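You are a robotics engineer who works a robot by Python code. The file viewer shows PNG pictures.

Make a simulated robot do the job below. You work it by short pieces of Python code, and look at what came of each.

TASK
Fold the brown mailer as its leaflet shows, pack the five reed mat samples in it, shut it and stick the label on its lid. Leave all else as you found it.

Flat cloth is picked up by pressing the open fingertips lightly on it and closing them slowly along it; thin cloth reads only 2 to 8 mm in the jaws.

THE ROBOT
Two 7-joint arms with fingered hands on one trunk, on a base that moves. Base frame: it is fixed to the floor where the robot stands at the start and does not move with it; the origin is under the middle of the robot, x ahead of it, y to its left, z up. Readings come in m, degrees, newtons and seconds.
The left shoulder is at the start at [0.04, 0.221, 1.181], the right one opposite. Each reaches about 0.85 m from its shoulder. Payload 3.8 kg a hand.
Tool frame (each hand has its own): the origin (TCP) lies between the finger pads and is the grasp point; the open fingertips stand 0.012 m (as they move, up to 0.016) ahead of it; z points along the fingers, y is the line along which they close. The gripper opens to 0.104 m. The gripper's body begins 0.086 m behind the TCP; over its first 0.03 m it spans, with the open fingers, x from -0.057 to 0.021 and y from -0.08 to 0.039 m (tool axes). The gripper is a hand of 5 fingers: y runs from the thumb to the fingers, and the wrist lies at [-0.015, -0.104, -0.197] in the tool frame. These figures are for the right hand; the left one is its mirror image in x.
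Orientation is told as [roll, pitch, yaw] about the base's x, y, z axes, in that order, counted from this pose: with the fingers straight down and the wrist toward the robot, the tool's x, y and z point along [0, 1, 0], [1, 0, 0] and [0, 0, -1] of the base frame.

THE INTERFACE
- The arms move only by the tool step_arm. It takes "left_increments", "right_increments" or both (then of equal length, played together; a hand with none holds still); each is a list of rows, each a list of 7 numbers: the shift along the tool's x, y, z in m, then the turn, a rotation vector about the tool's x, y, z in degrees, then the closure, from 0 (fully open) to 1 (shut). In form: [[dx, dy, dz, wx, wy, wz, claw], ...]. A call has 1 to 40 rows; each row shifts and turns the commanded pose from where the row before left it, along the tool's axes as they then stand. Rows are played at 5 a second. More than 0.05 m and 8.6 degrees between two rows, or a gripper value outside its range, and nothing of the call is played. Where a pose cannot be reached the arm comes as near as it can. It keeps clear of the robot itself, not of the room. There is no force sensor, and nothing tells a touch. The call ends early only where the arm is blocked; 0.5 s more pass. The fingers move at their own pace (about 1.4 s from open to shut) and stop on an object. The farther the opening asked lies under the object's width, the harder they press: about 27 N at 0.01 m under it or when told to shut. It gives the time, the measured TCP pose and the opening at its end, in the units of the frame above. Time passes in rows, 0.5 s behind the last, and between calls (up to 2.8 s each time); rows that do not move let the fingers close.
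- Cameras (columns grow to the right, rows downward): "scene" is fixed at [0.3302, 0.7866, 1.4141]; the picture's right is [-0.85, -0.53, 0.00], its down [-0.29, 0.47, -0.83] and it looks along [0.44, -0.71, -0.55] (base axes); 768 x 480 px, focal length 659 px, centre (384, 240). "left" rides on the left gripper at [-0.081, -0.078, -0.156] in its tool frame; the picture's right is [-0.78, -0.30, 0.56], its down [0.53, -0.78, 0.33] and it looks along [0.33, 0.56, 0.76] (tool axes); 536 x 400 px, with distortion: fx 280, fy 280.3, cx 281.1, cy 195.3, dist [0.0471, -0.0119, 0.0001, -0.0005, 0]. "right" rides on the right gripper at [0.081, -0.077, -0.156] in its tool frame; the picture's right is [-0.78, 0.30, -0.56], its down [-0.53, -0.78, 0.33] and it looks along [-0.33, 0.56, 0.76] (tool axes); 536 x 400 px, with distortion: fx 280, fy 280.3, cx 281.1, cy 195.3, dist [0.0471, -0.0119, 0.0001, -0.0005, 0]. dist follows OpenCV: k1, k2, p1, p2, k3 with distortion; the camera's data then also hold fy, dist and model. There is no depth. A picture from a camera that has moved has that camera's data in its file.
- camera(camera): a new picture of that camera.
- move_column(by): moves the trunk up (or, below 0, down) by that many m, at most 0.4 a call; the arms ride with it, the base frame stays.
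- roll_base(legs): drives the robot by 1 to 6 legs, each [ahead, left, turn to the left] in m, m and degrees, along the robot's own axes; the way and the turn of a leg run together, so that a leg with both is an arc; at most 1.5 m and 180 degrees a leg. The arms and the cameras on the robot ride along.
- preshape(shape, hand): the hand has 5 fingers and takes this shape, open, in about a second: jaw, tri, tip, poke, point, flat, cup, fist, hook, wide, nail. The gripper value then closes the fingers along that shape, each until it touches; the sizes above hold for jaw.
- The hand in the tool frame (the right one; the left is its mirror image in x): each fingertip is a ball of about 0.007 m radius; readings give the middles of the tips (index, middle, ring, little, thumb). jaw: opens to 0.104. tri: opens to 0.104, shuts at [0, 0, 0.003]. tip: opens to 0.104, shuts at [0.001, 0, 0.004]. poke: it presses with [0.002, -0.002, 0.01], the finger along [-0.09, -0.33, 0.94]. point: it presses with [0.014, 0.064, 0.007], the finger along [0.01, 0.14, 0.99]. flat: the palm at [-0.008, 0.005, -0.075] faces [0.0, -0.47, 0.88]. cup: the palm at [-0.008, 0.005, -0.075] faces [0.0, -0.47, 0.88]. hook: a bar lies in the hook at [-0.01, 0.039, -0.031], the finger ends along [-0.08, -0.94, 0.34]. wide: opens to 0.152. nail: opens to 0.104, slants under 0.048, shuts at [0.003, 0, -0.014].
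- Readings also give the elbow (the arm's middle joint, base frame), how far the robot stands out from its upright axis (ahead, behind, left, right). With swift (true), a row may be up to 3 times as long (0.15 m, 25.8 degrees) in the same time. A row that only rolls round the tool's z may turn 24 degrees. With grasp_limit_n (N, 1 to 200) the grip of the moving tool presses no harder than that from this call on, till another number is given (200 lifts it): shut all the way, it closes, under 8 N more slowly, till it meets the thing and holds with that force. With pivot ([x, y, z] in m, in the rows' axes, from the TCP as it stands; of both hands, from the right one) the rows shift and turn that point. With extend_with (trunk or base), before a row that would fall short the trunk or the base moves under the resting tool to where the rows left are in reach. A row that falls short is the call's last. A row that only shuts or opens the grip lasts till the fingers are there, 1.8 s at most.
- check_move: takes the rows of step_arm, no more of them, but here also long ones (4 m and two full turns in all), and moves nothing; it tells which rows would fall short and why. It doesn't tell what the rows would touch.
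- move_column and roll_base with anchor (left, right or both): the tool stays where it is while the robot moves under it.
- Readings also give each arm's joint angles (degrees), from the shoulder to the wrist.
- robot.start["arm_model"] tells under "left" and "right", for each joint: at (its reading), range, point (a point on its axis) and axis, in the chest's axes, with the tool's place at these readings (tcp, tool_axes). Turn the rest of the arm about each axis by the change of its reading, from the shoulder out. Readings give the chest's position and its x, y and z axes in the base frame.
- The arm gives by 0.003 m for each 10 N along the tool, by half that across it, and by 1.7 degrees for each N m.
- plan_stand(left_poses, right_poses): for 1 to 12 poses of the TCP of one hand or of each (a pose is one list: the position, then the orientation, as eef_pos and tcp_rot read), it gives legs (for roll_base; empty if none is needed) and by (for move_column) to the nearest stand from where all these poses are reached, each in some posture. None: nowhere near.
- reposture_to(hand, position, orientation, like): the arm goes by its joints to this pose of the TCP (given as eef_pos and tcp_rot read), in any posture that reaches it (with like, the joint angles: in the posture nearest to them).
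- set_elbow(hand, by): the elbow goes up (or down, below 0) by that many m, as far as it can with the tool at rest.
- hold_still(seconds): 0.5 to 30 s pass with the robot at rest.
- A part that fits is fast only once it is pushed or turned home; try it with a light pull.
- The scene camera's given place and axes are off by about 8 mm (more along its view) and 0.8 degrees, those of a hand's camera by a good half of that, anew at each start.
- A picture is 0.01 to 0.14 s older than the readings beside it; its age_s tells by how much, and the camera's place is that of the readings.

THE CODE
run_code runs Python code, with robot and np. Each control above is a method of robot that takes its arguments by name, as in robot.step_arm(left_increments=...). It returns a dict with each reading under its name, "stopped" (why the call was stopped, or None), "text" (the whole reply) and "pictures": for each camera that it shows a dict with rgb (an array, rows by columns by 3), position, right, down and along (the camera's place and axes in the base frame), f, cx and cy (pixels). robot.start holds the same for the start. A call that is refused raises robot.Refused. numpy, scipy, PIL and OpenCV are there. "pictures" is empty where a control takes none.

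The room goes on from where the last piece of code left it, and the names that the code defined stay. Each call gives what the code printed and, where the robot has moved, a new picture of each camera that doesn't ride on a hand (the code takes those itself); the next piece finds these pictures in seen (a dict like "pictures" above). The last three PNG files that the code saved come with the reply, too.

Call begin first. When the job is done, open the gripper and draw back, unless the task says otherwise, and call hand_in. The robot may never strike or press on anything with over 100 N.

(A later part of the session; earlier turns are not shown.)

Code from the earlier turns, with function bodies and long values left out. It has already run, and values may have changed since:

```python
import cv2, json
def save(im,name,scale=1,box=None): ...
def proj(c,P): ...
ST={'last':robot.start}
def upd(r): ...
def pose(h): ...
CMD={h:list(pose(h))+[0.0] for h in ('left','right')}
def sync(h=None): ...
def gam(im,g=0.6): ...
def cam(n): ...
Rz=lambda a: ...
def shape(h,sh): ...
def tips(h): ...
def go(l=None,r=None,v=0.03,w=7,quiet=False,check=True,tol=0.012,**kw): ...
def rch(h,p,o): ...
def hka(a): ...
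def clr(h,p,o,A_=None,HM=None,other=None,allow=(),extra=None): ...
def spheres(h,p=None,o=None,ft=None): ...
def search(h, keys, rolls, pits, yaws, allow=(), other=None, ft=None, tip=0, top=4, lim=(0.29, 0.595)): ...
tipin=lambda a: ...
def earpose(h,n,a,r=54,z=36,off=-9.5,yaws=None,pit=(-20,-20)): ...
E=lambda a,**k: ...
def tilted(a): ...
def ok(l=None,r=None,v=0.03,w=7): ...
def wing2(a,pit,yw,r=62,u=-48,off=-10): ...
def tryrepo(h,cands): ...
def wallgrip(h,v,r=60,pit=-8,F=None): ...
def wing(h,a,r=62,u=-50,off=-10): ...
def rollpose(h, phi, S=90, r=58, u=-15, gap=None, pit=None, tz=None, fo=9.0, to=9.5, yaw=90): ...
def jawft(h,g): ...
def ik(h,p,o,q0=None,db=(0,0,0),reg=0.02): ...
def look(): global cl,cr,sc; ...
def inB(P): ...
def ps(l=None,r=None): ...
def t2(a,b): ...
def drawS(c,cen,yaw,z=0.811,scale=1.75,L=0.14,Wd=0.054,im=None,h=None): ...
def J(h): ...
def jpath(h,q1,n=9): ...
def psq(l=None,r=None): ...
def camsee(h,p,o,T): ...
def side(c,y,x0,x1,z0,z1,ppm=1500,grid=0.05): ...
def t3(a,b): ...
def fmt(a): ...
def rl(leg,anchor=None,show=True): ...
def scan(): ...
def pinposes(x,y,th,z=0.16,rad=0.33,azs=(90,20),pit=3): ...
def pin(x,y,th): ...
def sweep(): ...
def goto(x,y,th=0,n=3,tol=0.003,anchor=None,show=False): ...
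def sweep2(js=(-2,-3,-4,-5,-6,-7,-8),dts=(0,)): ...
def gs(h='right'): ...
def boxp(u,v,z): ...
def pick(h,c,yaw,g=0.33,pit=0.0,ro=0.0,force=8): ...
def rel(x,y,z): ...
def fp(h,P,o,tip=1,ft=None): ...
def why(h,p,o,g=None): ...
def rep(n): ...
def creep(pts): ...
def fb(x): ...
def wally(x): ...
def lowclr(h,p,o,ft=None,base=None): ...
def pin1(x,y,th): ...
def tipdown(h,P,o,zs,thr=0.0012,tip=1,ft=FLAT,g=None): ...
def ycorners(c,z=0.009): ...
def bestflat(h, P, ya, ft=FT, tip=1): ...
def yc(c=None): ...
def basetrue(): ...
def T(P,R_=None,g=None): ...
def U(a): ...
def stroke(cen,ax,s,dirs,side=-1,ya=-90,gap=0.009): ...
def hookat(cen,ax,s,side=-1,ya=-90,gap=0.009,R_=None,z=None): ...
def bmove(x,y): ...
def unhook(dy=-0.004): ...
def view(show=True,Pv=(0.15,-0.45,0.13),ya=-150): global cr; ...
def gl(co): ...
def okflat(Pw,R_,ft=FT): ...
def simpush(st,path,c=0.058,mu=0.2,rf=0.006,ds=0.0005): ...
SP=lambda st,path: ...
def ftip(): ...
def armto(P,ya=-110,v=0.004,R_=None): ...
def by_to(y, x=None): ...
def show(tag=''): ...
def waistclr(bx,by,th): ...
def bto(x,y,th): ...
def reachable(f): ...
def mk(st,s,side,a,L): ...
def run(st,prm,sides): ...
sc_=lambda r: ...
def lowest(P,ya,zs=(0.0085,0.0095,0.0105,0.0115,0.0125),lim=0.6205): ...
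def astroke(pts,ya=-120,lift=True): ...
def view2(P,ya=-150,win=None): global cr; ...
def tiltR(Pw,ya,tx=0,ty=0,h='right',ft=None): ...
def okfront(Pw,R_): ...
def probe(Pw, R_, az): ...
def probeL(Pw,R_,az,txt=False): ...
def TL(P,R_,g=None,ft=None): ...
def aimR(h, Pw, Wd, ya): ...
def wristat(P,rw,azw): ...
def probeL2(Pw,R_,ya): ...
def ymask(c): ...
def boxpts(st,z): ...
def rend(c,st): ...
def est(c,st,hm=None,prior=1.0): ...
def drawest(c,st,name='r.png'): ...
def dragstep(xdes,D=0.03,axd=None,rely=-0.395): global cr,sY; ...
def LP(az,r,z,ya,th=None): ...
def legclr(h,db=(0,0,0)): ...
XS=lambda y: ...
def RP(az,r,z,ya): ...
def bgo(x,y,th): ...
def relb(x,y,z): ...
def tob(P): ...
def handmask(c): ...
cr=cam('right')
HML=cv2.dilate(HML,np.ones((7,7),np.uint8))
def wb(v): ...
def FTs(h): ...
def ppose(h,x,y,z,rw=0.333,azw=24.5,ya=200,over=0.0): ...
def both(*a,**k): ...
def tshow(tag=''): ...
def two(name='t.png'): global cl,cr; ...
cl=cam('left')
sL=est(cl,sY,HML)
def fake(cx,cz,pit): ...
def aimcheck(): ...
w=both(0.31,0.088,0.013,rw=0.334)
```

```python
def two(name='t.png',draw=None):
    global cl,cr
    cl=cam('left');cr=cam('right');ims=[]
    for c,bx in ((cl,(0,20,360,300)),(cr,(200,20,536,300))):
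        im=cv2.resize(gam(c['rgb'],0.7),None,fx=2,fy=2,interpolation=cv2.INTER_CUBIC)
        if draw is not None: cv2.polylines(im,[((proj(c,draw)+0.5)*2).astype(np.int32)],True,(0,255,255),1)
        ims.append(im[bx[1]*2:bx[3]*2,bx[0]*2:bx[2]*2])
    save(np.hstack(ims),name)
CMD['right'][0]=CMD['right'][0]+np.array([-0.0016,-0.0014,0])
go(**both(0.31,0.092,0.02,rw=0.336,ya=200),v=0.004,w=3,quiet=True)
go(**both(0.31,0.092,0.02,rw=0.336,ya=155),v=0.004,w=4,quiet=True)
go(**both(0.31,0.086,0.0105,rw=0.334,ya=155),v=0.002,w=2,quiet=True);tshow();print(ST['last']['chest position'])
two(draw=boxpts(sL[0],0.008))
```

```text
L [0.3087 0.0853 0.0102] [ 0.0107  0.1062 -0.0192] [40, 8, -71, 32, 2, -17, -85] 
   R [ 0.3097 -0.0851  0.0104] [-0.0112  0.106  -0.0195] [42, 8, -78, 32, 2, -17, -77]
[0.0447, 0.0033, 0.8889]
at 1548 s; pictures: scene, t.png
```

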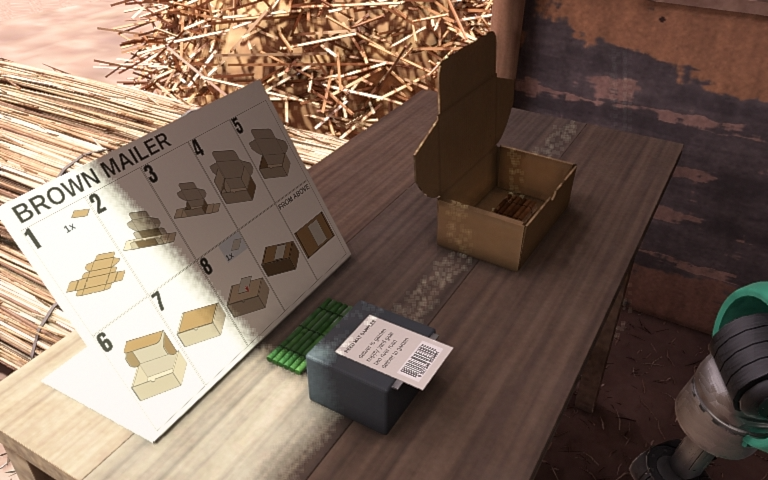

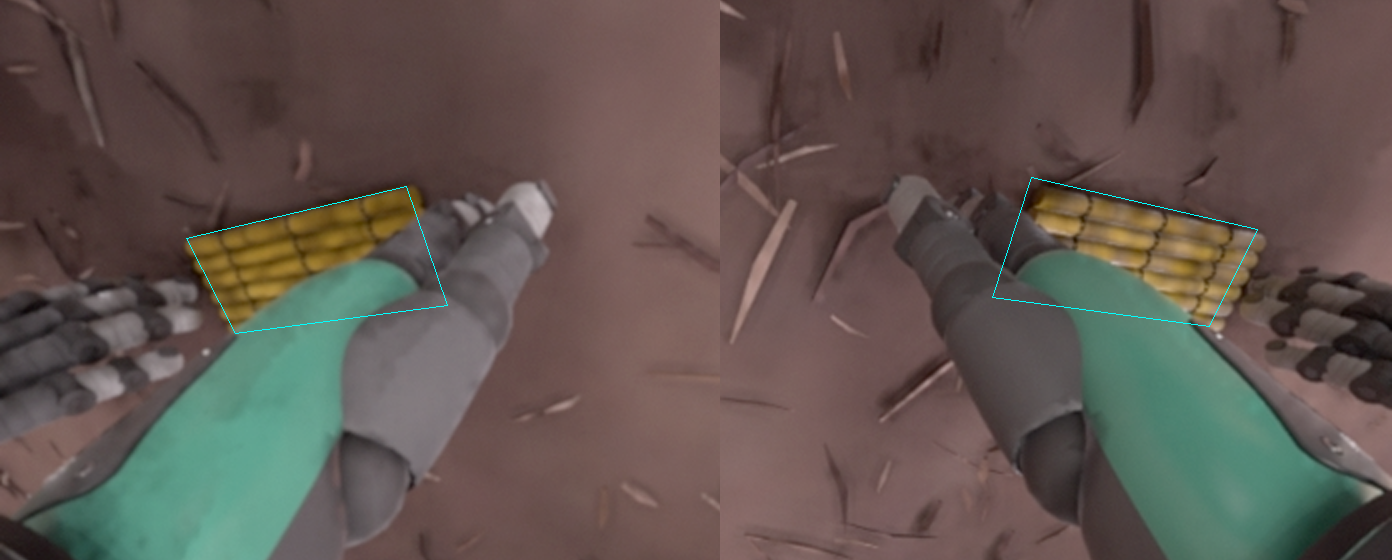

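```python
def zoom2(name='t.png',st=None):
    ims=[]
    for c,h in ((cl,'right'),(cr,'left')):
        t=tips(h);u0=proj(c,t[1:2])[0];x0=int(np.clip(u0[0]-50,0,436));y0=int(np.clip(u0[1]-50,0,310))
        im=cv2.resize(gam(c['rgb'],0.6)[y0:y0+90,x0:x0+100],None,fx=7,fy=7,interpolation=cv2.INTER_CUBIC)
        for q in t[:3]:
            u=(proj(c,q[None])[0]-[x0,y0]+0.5)*7;cv2.circle(im,(int(u[0]),int(u[1])),4,(255,0,0),-1)
        if st is not None: cv2.polylines(im,[((proj(c,boxpts(st,0.008))-[x0,y0]+0.5)*7).astype(np.int32)],True,(0,255,255),1)
        ims.append(im)
    save(np.hstack(ims),name)
zoom2(st=sL[0])
```

```text
at 1548 s; pictures: t.png
```

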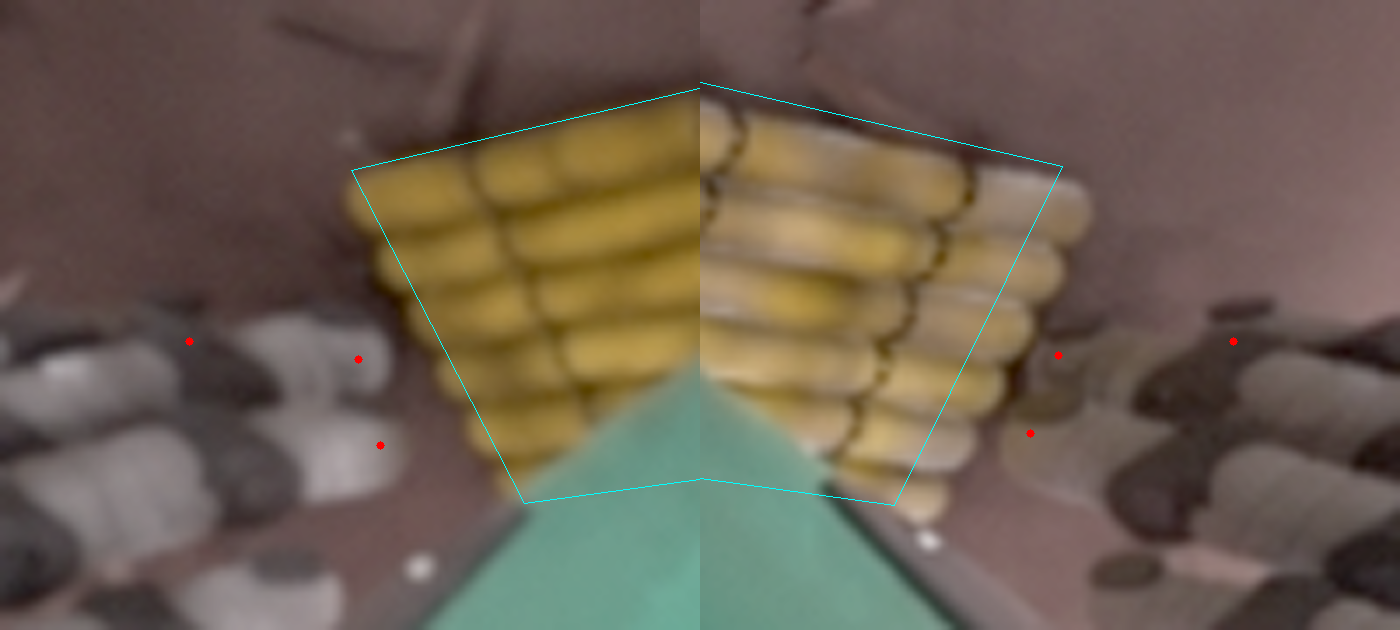

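```python
def gop(*a,v=0.002,**k):
    w=both(*a,**k);print('rch',rch('left',*w['l'][0][:2]),rch('right',*w['r'][0][:2]),end=' ');go(**w,v=v,w=2,quiet=True,tol=0.03);tshow()
FLm=np.array(ST['last']['left_fingertips']);FT=np.array(ST['last']['right_fingertips'])
gop(0.31,0.0785,0.009,rw=0.333,ya=155)
gop(0.31,0.0775,0.0065,rw=0.333,ya=155)
gop(0.31,0.0775,0.0065,rw=0.333,ya=155,over=0.005)
two();zoom2('z.png')
```

```text
rch 0.615 0.616  L [0.3097 0.0777 0.0081] [ 0.0107  0.1062 -0.0192] [40, 6, -70, 28, 2, -14, -84] 
   R [ 0.3104 -0.0786  0.0102] [-0.0112  0.106  -0.0195] [42, 7, -78, 28, 4, -14, -78]
rch 0.618 0.618  L [0.3106 0.078  0.0069] [ 0.0107  0.1045 -0.0182] [41, 5, -72, 26, 6, -12, -86] 
   R [ 0.3086 -0.0778  0.0077] [-0.0109  0.1062 -0.0197] [43, 6, -79, 25, 6, -12, -79]
rch 0.618 0.619  L [0.3086 0.0747 0.0072] [ 0.0084  0.1058 -0.0193] [42, 5, -73, 25, 7, -11, -87] 
   R [ 0.3101 -0.0773  0.0077] [-0.0097  0.1044 -0.0182] [43, 6, -80, 25, 7, -11, -80]
at 1551 s; pictures: scene, t.png, z.png
```

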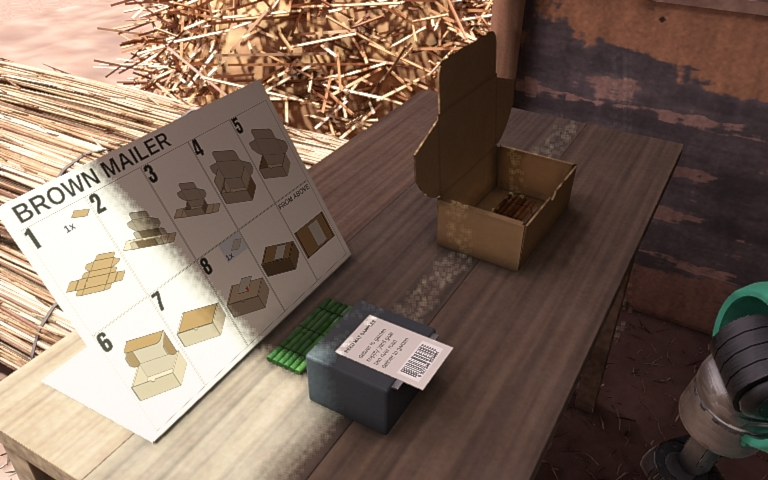

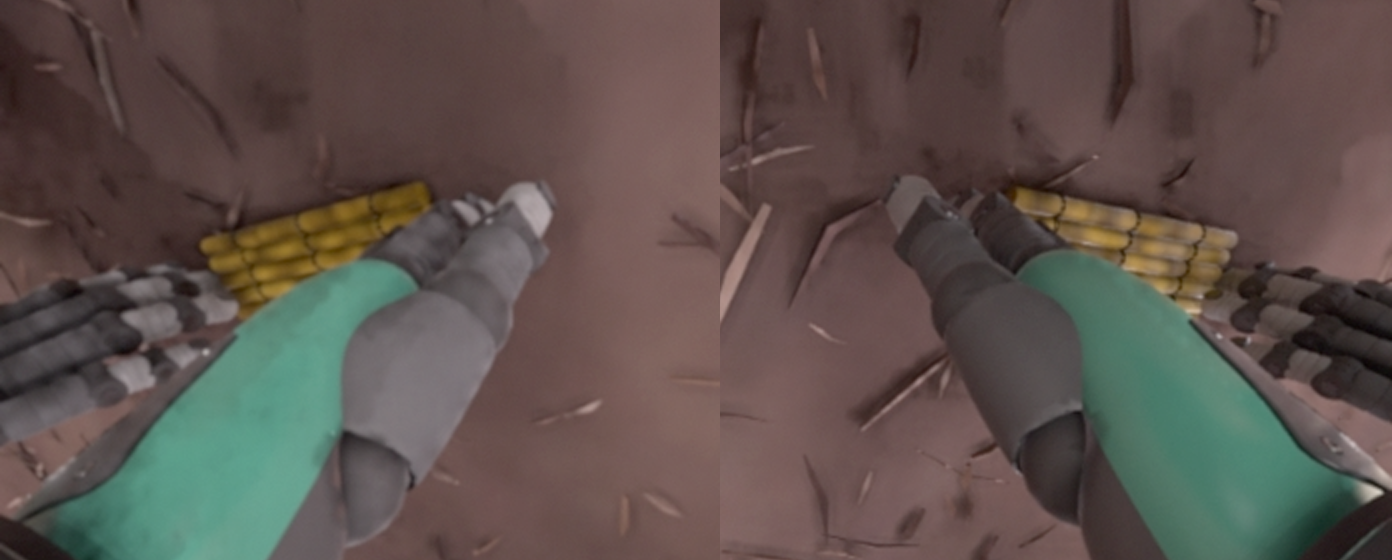

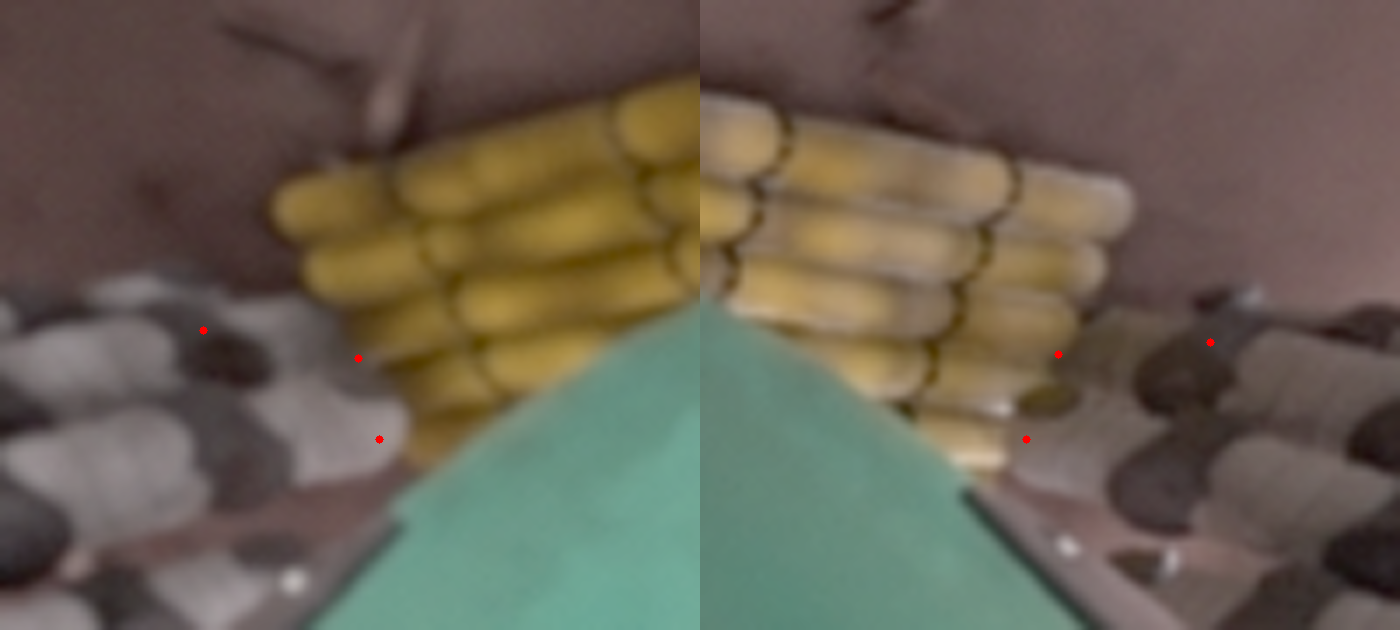

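```python
gop(0.31,0.0775,0.0055,rw=0.333,ya=155,over=0.011)
def lift2(d,v=0.002,**k):
    go(l=[(CMD['left'][0]+d,None,None)],r=[(CMD['right'][0]+d,None,None)],v=v,quiet=True,tol=0.03,**k);tshow('lift')
lift2(np.array([0,0,0.012]))
two();zoom2('z.png')
```

```text
rch 0.619 0.619  L [0.31   0.076  0.0064] [ 0.0076  0.1031 -0.0158] [42, 5, -76, 24, 11, -10, -88] 
   R [ 0.3111 -0.079   0.0069] [-0.0081  0.1029 -0.0161] [43, 5, -82, 24, 9, -10, -80]
lift L [0.3082 0.0766 0.0186] [ 0.0102  0.1063 -0.0209] [40, 11, -72, 36, 5, -16, -86] 
   R [ 0.3076 -0.0766  0.0185] [-0.01    0.1064 -0.0211] [42, 11, -79, 36, 5, -16, -79]
at 1555 s; pictures: scene, t.png, z.png
```

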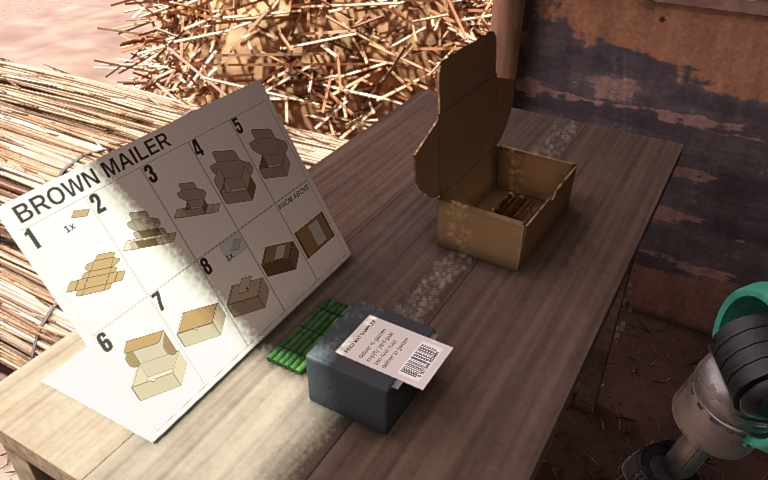

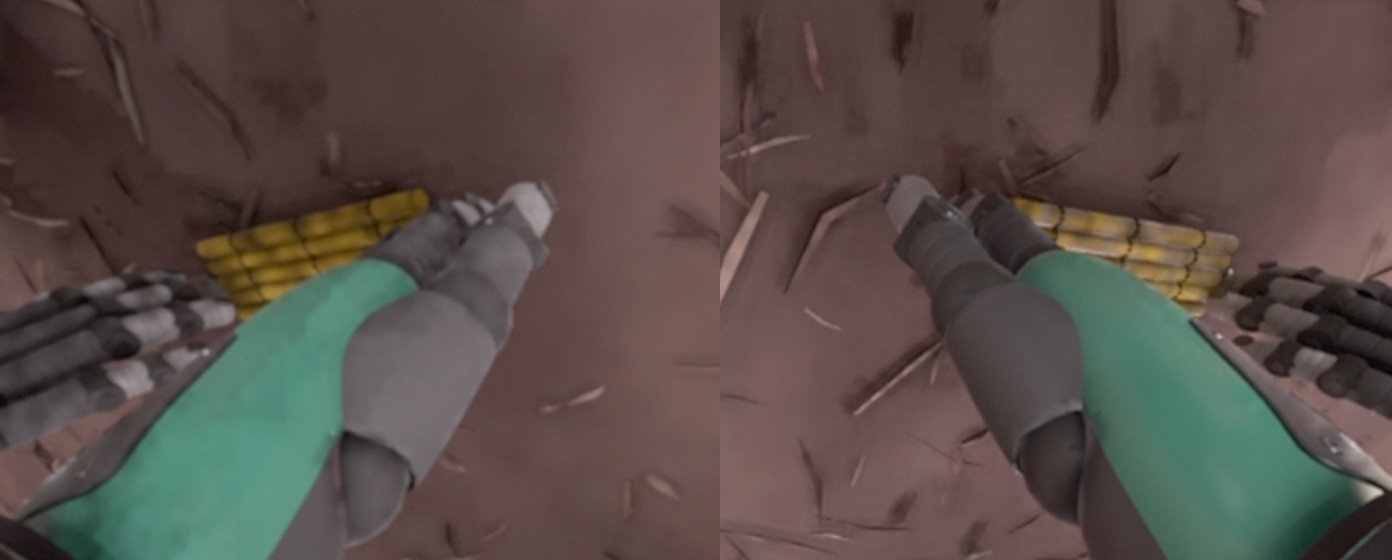

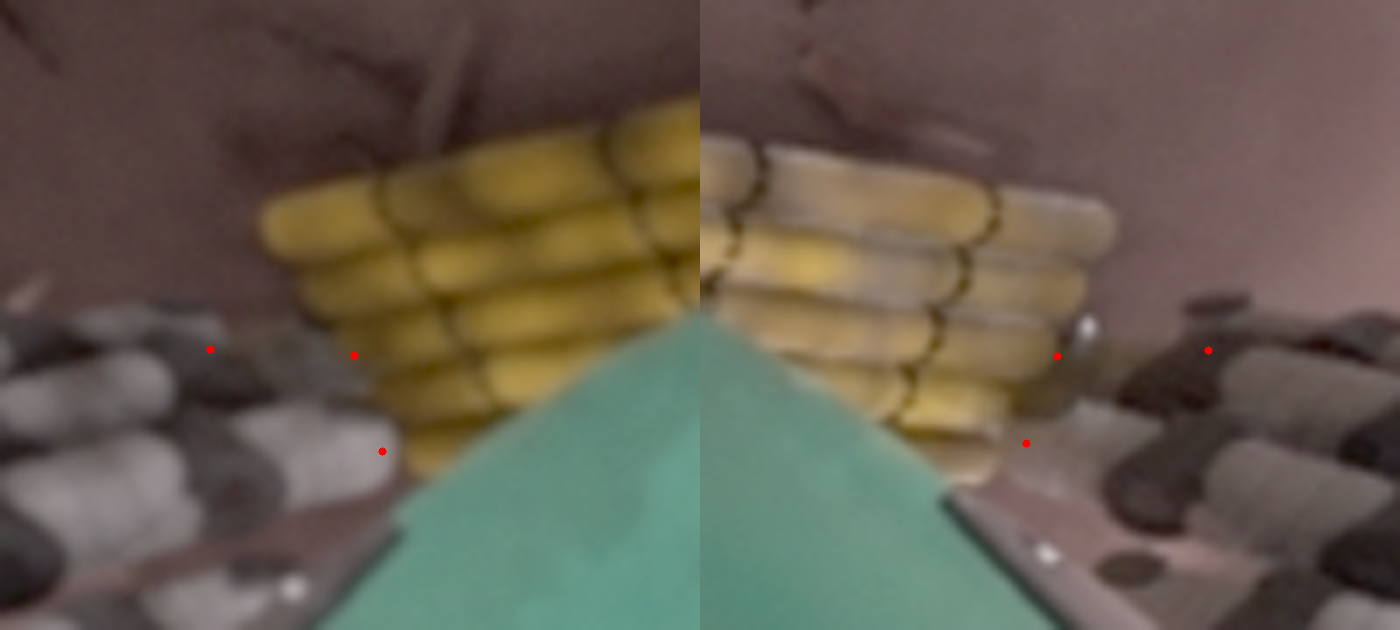

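```python
def crop2():
    global cl,cr
    cl=cam('left');cr=cam('right')
    return np.hstack([gam(cl['rgb'],0.6)[90:210,60:260],gam(cr['rgb'],0.6)[90:210,310:510]])
ims=[crop2()]
lift2(np.array([0,0,0.015]));ims.append(crop2())
upd(robot.hold_still(seconds=20));tshow('held');ims.append(crop2())
save(np.vstack(ims),'t.png',3)
```

```text
lift L [0.3105 0.0761 0.034 ] [ 0.0109  0.1039 -0.0187] [38, 16, -72, 46, 5, -22, -86] 
   R [ 0.3072 -0.0759  0.0316] [-0.0104  0.1066 -0.0188] [41, 16, -79, 46, 5, -21, -78]
held L [0.313  0.0767 0.0325] [ 0.0105  0.1034 -0.0161] [38, 16, -72, 46, 5, -21, -86] 
   R [ 0.3009 -0.0723  0.0348] [-0.0113  0.1096 -0.0259] [41, 16, -79, 46, 5, -21, -78]
at 1578 s; pictures: scene, t.png
```

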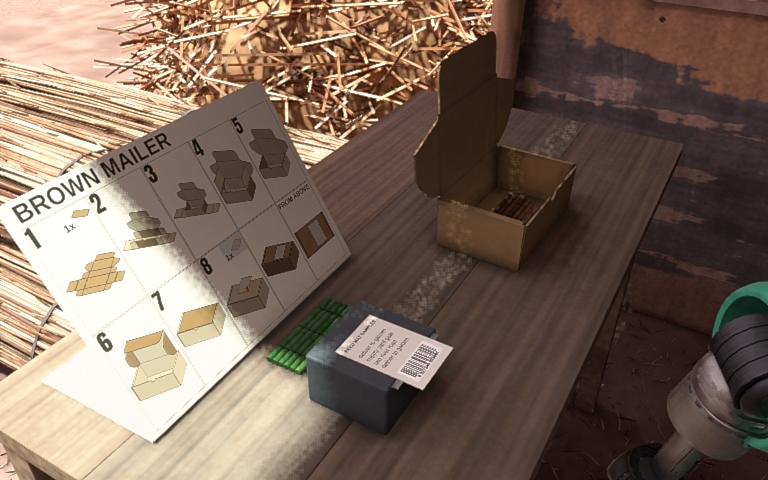

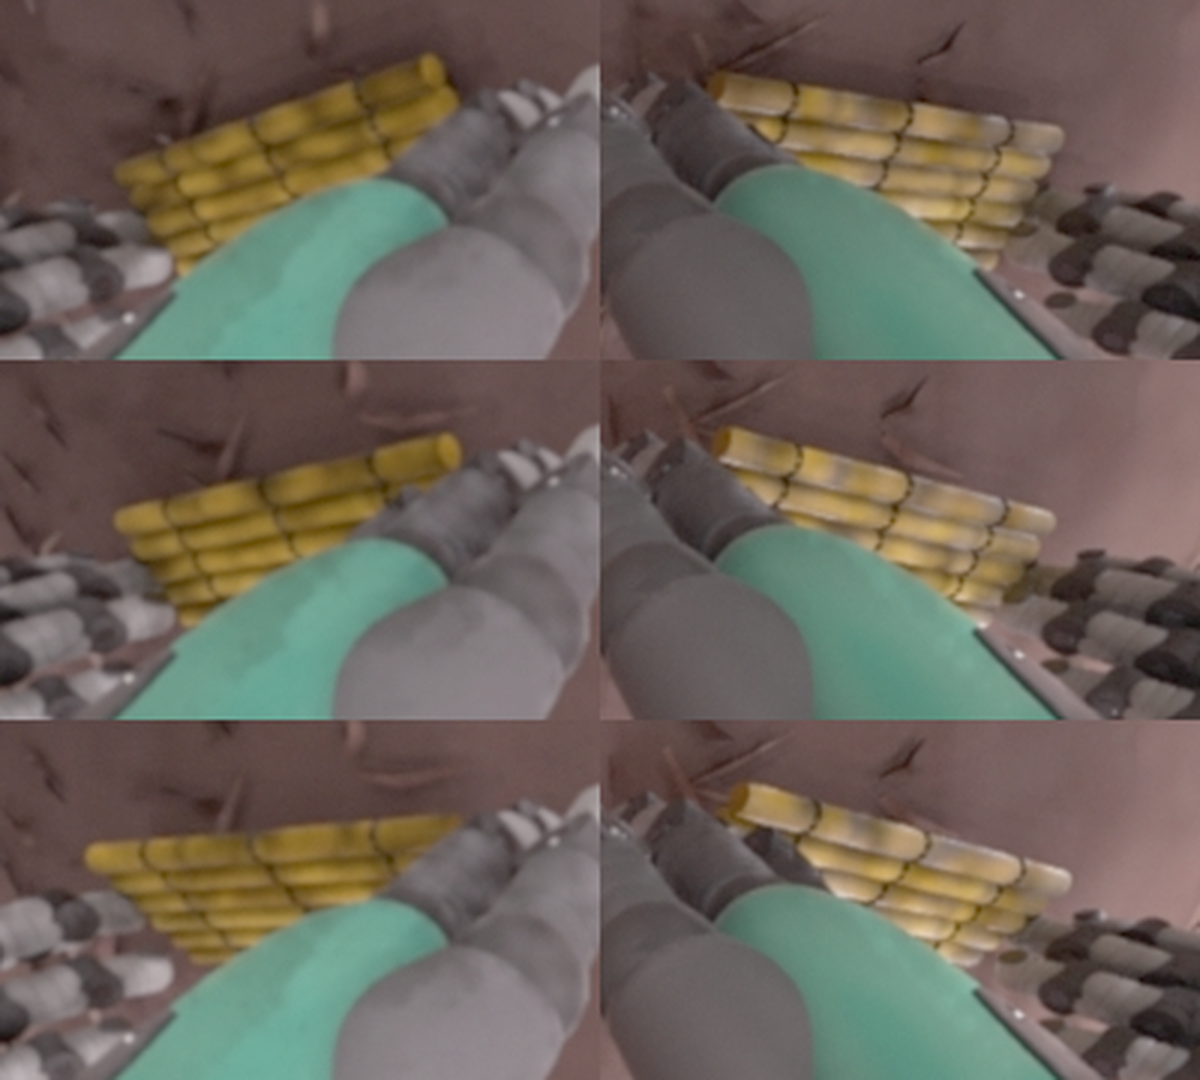

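```python
def gapd(): return round(float(np.linalg.norm(tips('left')[1]-tips('right')[1])),4)
def bride(x,y,th):
    # base move that keeps my stored (squeezing) aims
    b=basetrue();d=Rz(-b[2])@[x-b[0],y-b[1],0];r_=upd(robot.roll_base(legs=[[float(d[0]),float(d[1]),float(th-b[2])]]));b2=basetrue()
    for h in CMD:
        CMD[h][0]=np.array([b2[0],b2[1],0])+Rz(b2[2]-b[2])@(CMD[h][0]-[b[0],b[1],0]);CMD[h][1]=Rz(b2[2]-b[2])@CMD[h][1]
    print('base',b2,r_['stopped'],'gap',gapd(),'t',r_['time_s'])
    if r_['stopped'] or 'cut short' in r_['text']: print(r_['text'][:300]);raise Exception('base stopped')
def cride(by):
    z0=[pose(h)[0] for h in CMD];r_=upd(robot.move_column(by=by));d=np.mean([pose(h)[0]-z for h,z in zip(CMD,z0)],0)
    for h in CMD: CMD[h][0]=CMD[h][0]+d
    print('column',d.round(4),r_['stopped'],'gap',gapd(),'t',r_['time_s'],r_['chest position'])
ims=[crop2()];print(gapd())
bride(-0.05,0.11,0);print(aimcheck());ims.append(crop2())
cride(0.02);print(aimcheck());ims.append(crop2());tshow()
save(np.vstack(ims),'t.png',3)
```

```text
0.1496
base [-0.0466  0.0947 -0.2349] None gap 0.1502 t 1586.9
{'left': array([-0.0001, -0.    ,  0.0001]), 'right': array([-0.0006, -0.0006,  0.    ])}
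column [-0.0005 -0.0003  0.0204] None gap 0.1507 t 1588.0 [0.0589, 0.0947, 0.9151]
{'left': array([-0.0003, -0.0014,  0.0003]), 'right': array([-0.0002,  0.0017,  0.0004])}
 L [0.3205 0.0753 0.0534] [ 0.0109  0.1049 -0.018 ] [40, 13, -78, 40, 7, -18, -81] 
   R [ 0.3194 -0.0754  0.0508] [-0.0112  0.1077 -0.0197] [41, 13, -83, 40, 7, -18, -77]
at 1588 s; pictures: scene, t.png
```

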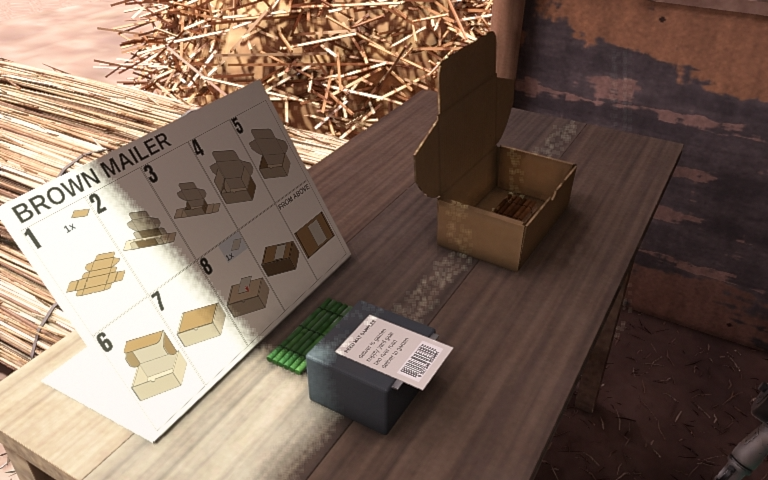

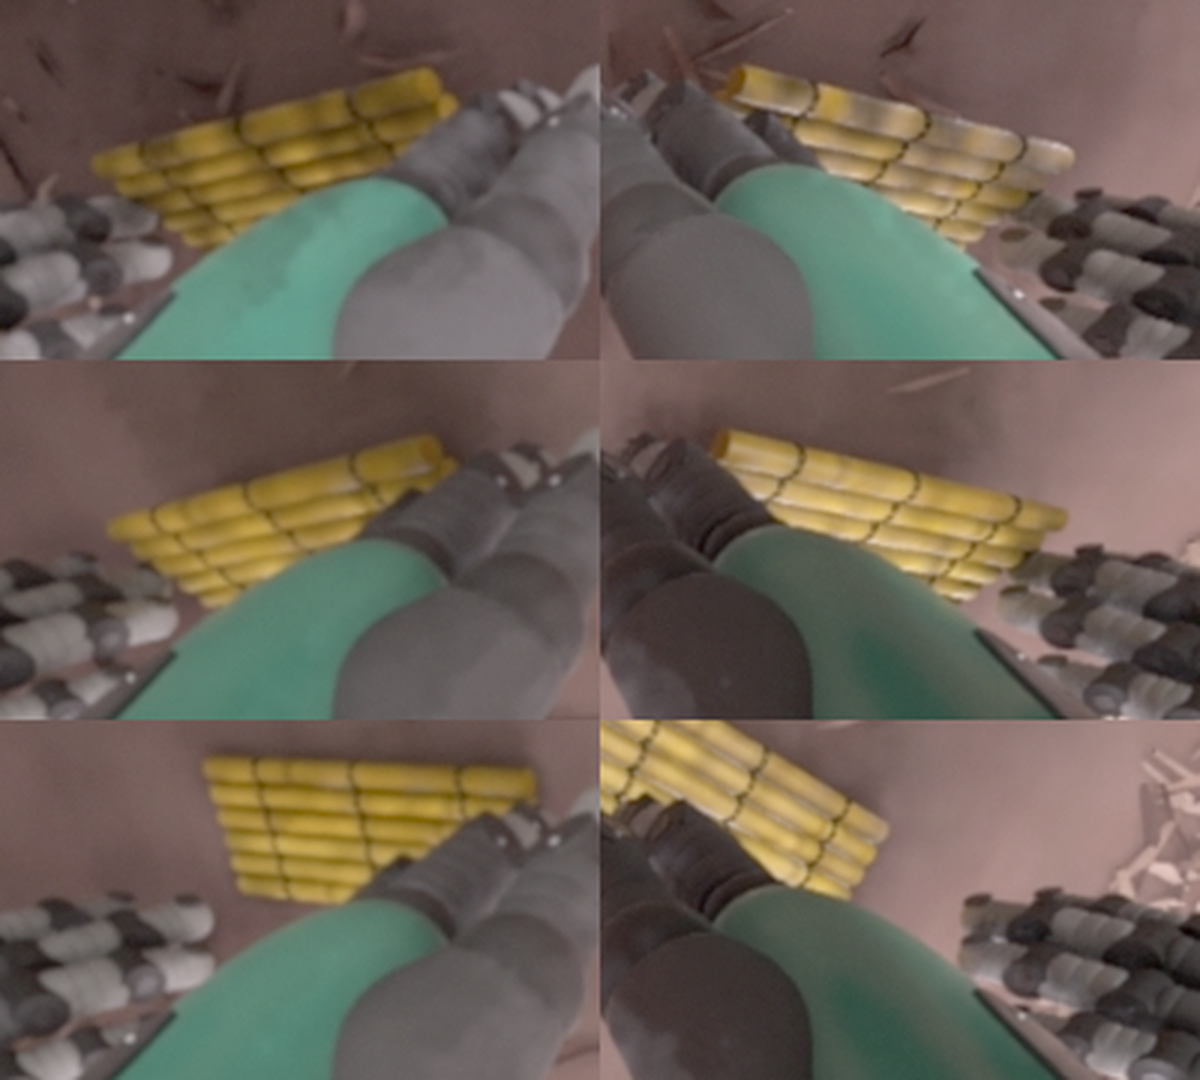

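```python
BB=basetrue();upd(robot.hold_still(seconds=0.5));sync()
go(**both(0.345,0.14,0.05,rw=0.36,azw=27,ya=155),v=0.01,w=4,quiet=True);tshow()
shape('left','flat');shape('right','flat')
cl=cam('left');cr=cam('right');save(np.hstack([gam(cl['rgb'],0.7),gam(cr['rgb'],0.7)]),'t.png',1.3)
s0=np.array([*wb([0.27,-0.02,0])[:2],80]);sL=est(cl,s0,HML,prior=0.1);sR=est(cr,sL[0]);print(sL,sR,tob([*sL[0][:2],0]).round(4))
```

```text
L [0.3457 0.1381 0.0514] [ 0.0112  0.1061 -0.0193] [39, 16, -74, 43, -4, -25, -75] 
   R [ 0.3475 -0.1432  0.0484] [-0.0112  0.1035 -0.0159] [40, 17, -79, 42, -5, -25, -71]
(array([ 0.2515,  0.0719, 77.6056]), 198, 6275) (array([ 0.2538,  0.0822, 76.9357]), 420, 6160) [ 0.3099 -0.022   0.    ]
at 1593 s; pictures: scene, t.png
```

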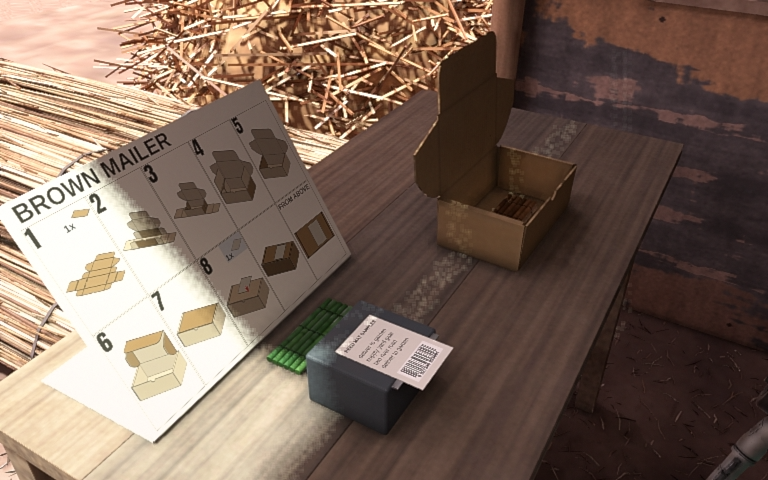

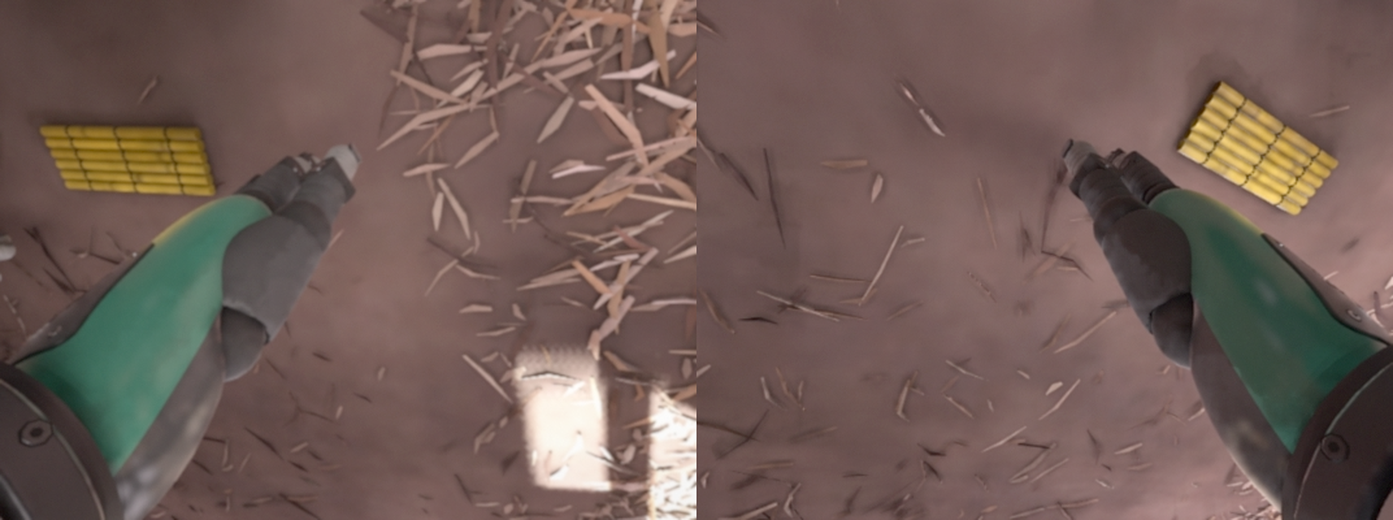

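```python
r_=upd(robot.move_column(by=-0.04));sync();print(r_['chest position'],r_['trunk travel left (down, up)'])
sY=(sL[0]+sR[0])/2;th=sY[2]-90;c_=sY[:2]-0.325*U(th)
bgo(c_[0],c_[1],th);bgo(c_[0],c_[1],th);BB=basetrue()
FLm=np.array(ST['last']['left_fingertips']);FT=np.array(ST['last']['right_fingertips']);print(FLm[1],FT[1]);tshow()
cl=cam('left');cr=cam('right');sL=est(cl,sY,HML,prior=0.1);sR=est(cr,sL[0])
for s_ in (sL,sR): print(s_,tob([*s_[0][:2],0]).round(4),round(s_[0][2]-BB[2],1))
sY=(sL[0]+sR[0])/2
FLm[1]=[0.0107,0.1062,-0.0192];FT[1]=[-0.0112,0.106,-0.0195]
go(**both(0.31,0.095,0.022,rw=0.336,ya=155),v=0.006,w=3,quiet=True)
gop(0.31,0.086,0.011,rw=0.334,ya=155);two();zoom2('z.png',sY)
```

```text
[0.0689, 0.0937, 0.8915] [0.0, 0.456]
base [ -0.0584   0.1488 -12.6382] None
base [ -0.0638   0.148  -12.7382] None
[ 0.0112  0.1061 -0.0193] [-0.0112  0.1035 -0.0159]
 L [0.3346 0.139  0.0299] [ 0.0112  0.1061 -0.0193] [38, 18, -70, 47, -6, -27, -78] 
   R [ 0.3363 -0.1428  0.0292] [-0.0112  0.1035 -0.0159] [39, 18, -72, 47, -6, -27, -76]
(array([ 0.2493,  0.073 , 77.0932]), 169, 5740) [ 0.3219 -0.0042  0.    ] 89.8
(array([ 0.2543,  0.0804, 77.1932]), 329, 4916) [0.3252 0.0042 0.    ] 89.9
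rch 0.614 0.614  L [0.3102 0.0865 0.0121] [ 0.0112  0.1061 -0.0193] [40, 8, -72, 31, 3, -16, -83] 
   R [ 0.3139 -0.0872  0.0107] [-0.0112  0.1035 -0.0159] [41, 7, -74, 30, 2, -16, -81]
at 1601 s; pictures: scene, t.png, z.png
```

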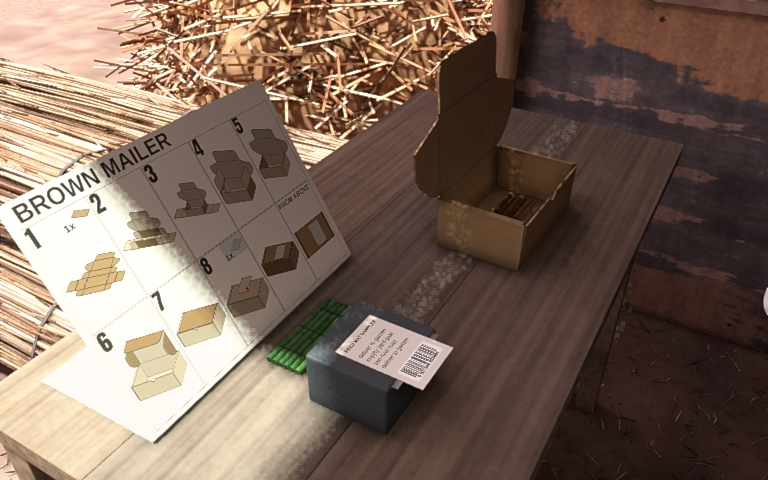

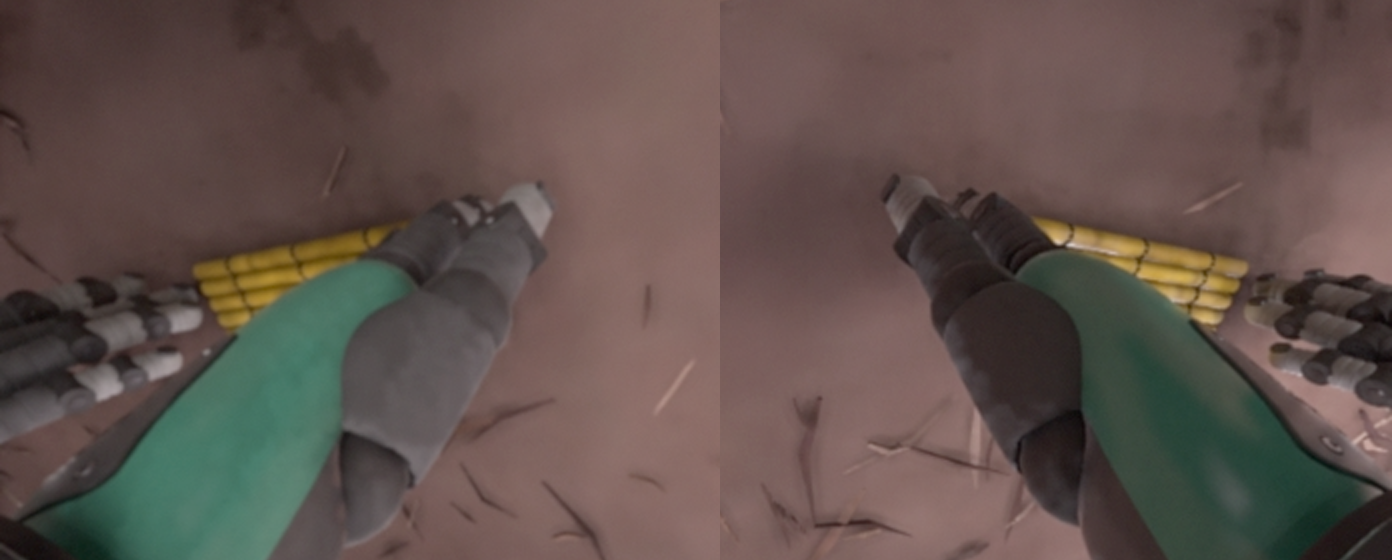

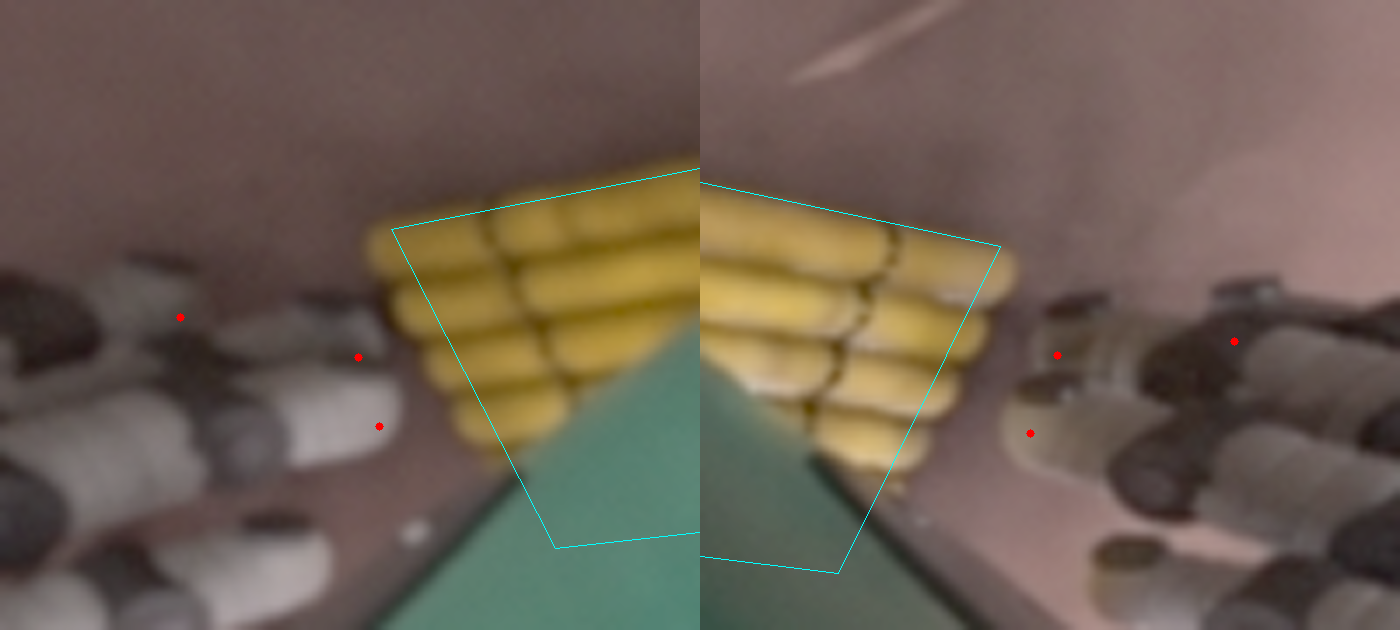

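```python
X0=0.307
gop(X0,0.0785,0.009,rw=0.333,ya=155)
gop(X0,0.0775,0.006,rw=0.333,ya=155)
gop(X0,0.0775,0.0055,rw=0.333,ya=155,over=0.009)
PL0,PR0=CMD['left'][0].copy(),CMD['right'][0].copy()
def arcd(ph,r=0.0435,h0=0.006):
    ph=np.radians(ph);return Rz(BB[2])@[r-r*np.cos(ph)+h0*np.sin(ph),0,r*np.sin(ph)+h0*np.cos(ph)-h0]
def arcto(phs,**k):
    go(l=[(PL0+arcd(p,**k),None,None) for p in phs],r=[(PR0+arcd(p,**k),None,None) for p in phs],v=0.004,quiet=True,tol=0.03);tshow(str(phs[-1]));print(gapd())
ims=[]
arcto([15,30,45]);ims.append(crop2())
arcto([60,75,88]);ims.append(crop2())
save(np.vstack(ims),'z.png',3);two()
```

```text
rch 0.617 0.617  L [0.3065 0.079  0.0095] [ 0.0112  0.1061 -0.0193] [41, 6, -73, 27, 5, -14, -84] 
   R [ 0.3101 -0.0794  0.0084] [-0.0112  0.1035 -0.0159] [42, 5, -76, 25, 6, -13, -83]
rch 0.62 0.62  L [0.3057 0.0781 0.0076] [ 0.0112  0.1061 -0.0193] [42, 4, -75, 22, 10, -11, -87] 
   R [ 0.3099 -0.0787  0.0058] [-0.011   0.1029 -0.016 ] [42, 3, -76, 22, 8, -11, -84]
rch 0.621 0.621  L [0.3083 0.0769 0.0073] [ 0.0069  0.1025 -0.0167] [43, 3, -79, 21, 16, -9, -90] 
   R [ 0.3048 -0.076   0.0074] [-0.0068  0.1037 -0.0169] [43, 3, -81, 21, 17, -9, -88]
45 L [0.321  0.0749 0.0351] [ 0.012   0.1071 -0.0203] [42, 15, -76, 43, 12, -21, -88] 
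   R [ 0.3251 -0.0756  0.0341] [-0.0113  0.1045 -0.018 ] [42, 14, -77, 43, 11, -21, -86]
0.1506
88 L [0.3509 0.075  0.0441] [ 0.012   0.1071 -0.0203] [46, 14, -78, 43, 20, -22, -92] 
   R [ 0.3556 -0.0774  0.0424] [-0.0109  0.1044 -0.0171] [46, 14, -80, 42, 19, -22, -91]
0.1525
at 1611 s; pictures: scene, z.png, t.png
```

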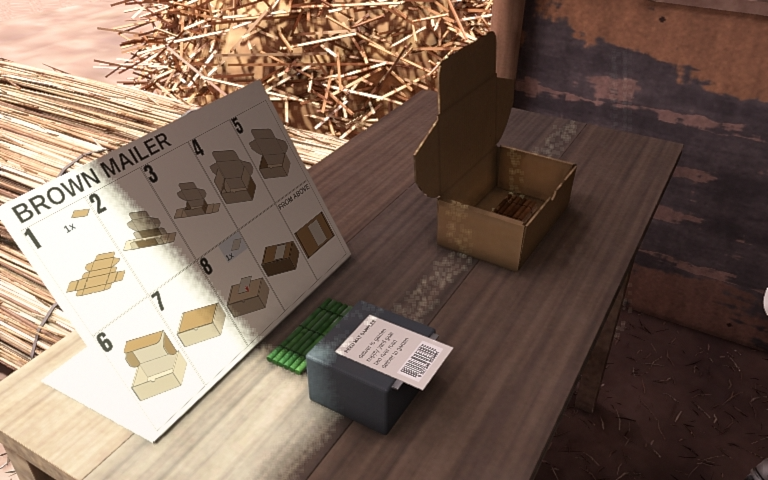

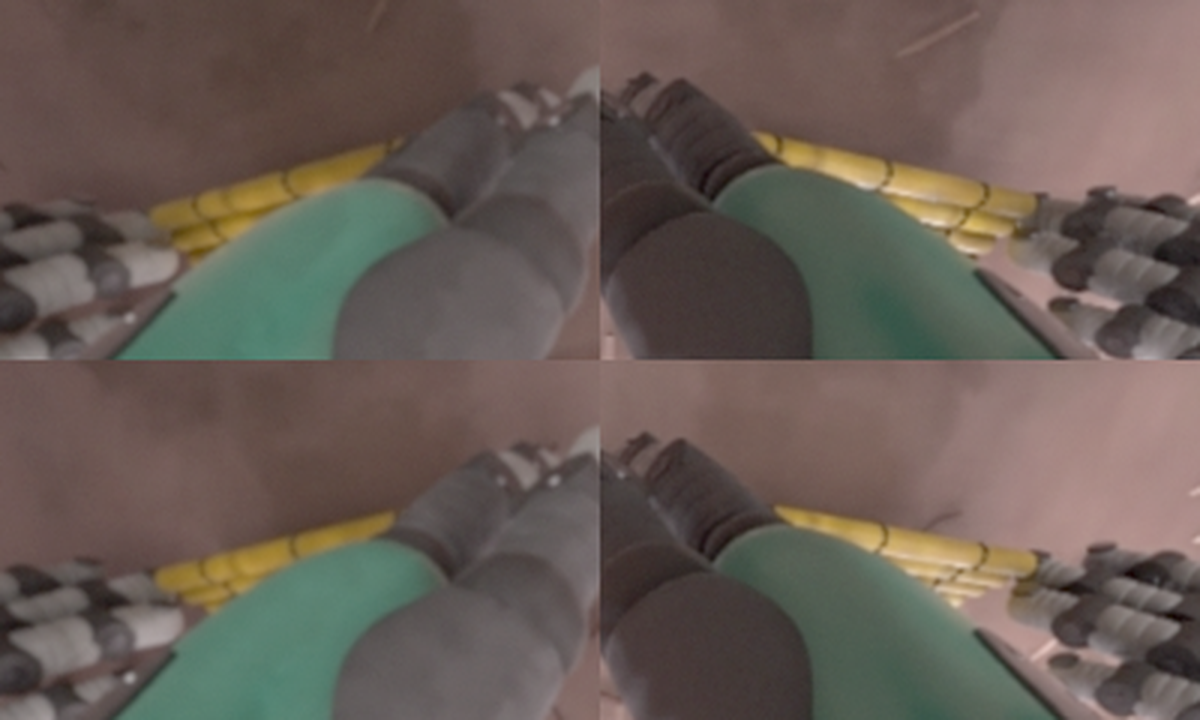

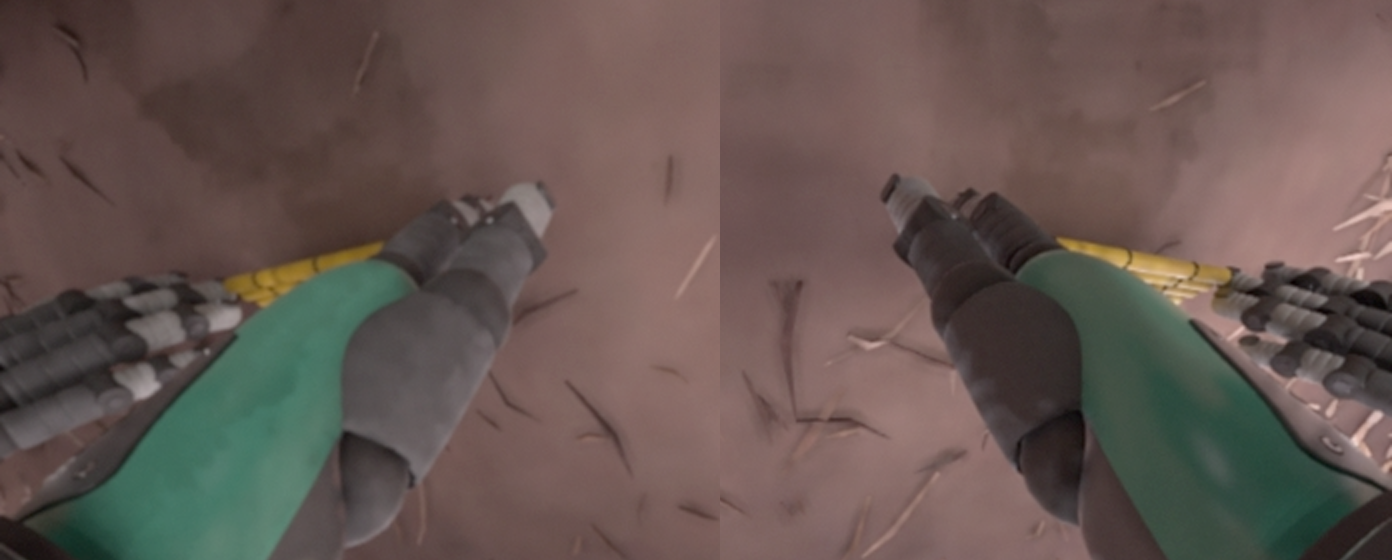

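```python
def tiltview(name='z.png',ph=(60,70,80,90,100)):
    ims=[]
    for c,h,sg in ((cl,'right',-1),(cr,'left',1)):
        t=tips(h)[1];u0=proj(c,t[None])[0];x0=int(u0[0]-(25 if sg<0 else 60));y0=int(u0[1]-25)
        im=cv2.resize(gam(c['rgb'],0.7)[y0:y0+55,x0:x0+85],None,fx=9,fy=9,interpolation=cv2.INTER_CUBIC)
        tb=tob(t)
        for p_,col in zip(ph,[(255,0,0),(255,0,255),(0,0,255),(0,255,0),(0,255,255)]):
            a=np.radians(p_);d=np.array([np.cos(a),0,-np.sin(a)])
            pts=np.array([wb(np.array([tb[0],sg*0.074,tb[2]])+d*k) for k in (-0.009,0.045)])
            cv2.polylines(im,[((proj(c,pts)-[x0,y0]+0.5)*9).astype(np.int32)],False,col,1)
        ims.append(im)
    save(np.hstack(ims),name)
tiltview()
```

```text
at 1611 s; pictures: z.png
```

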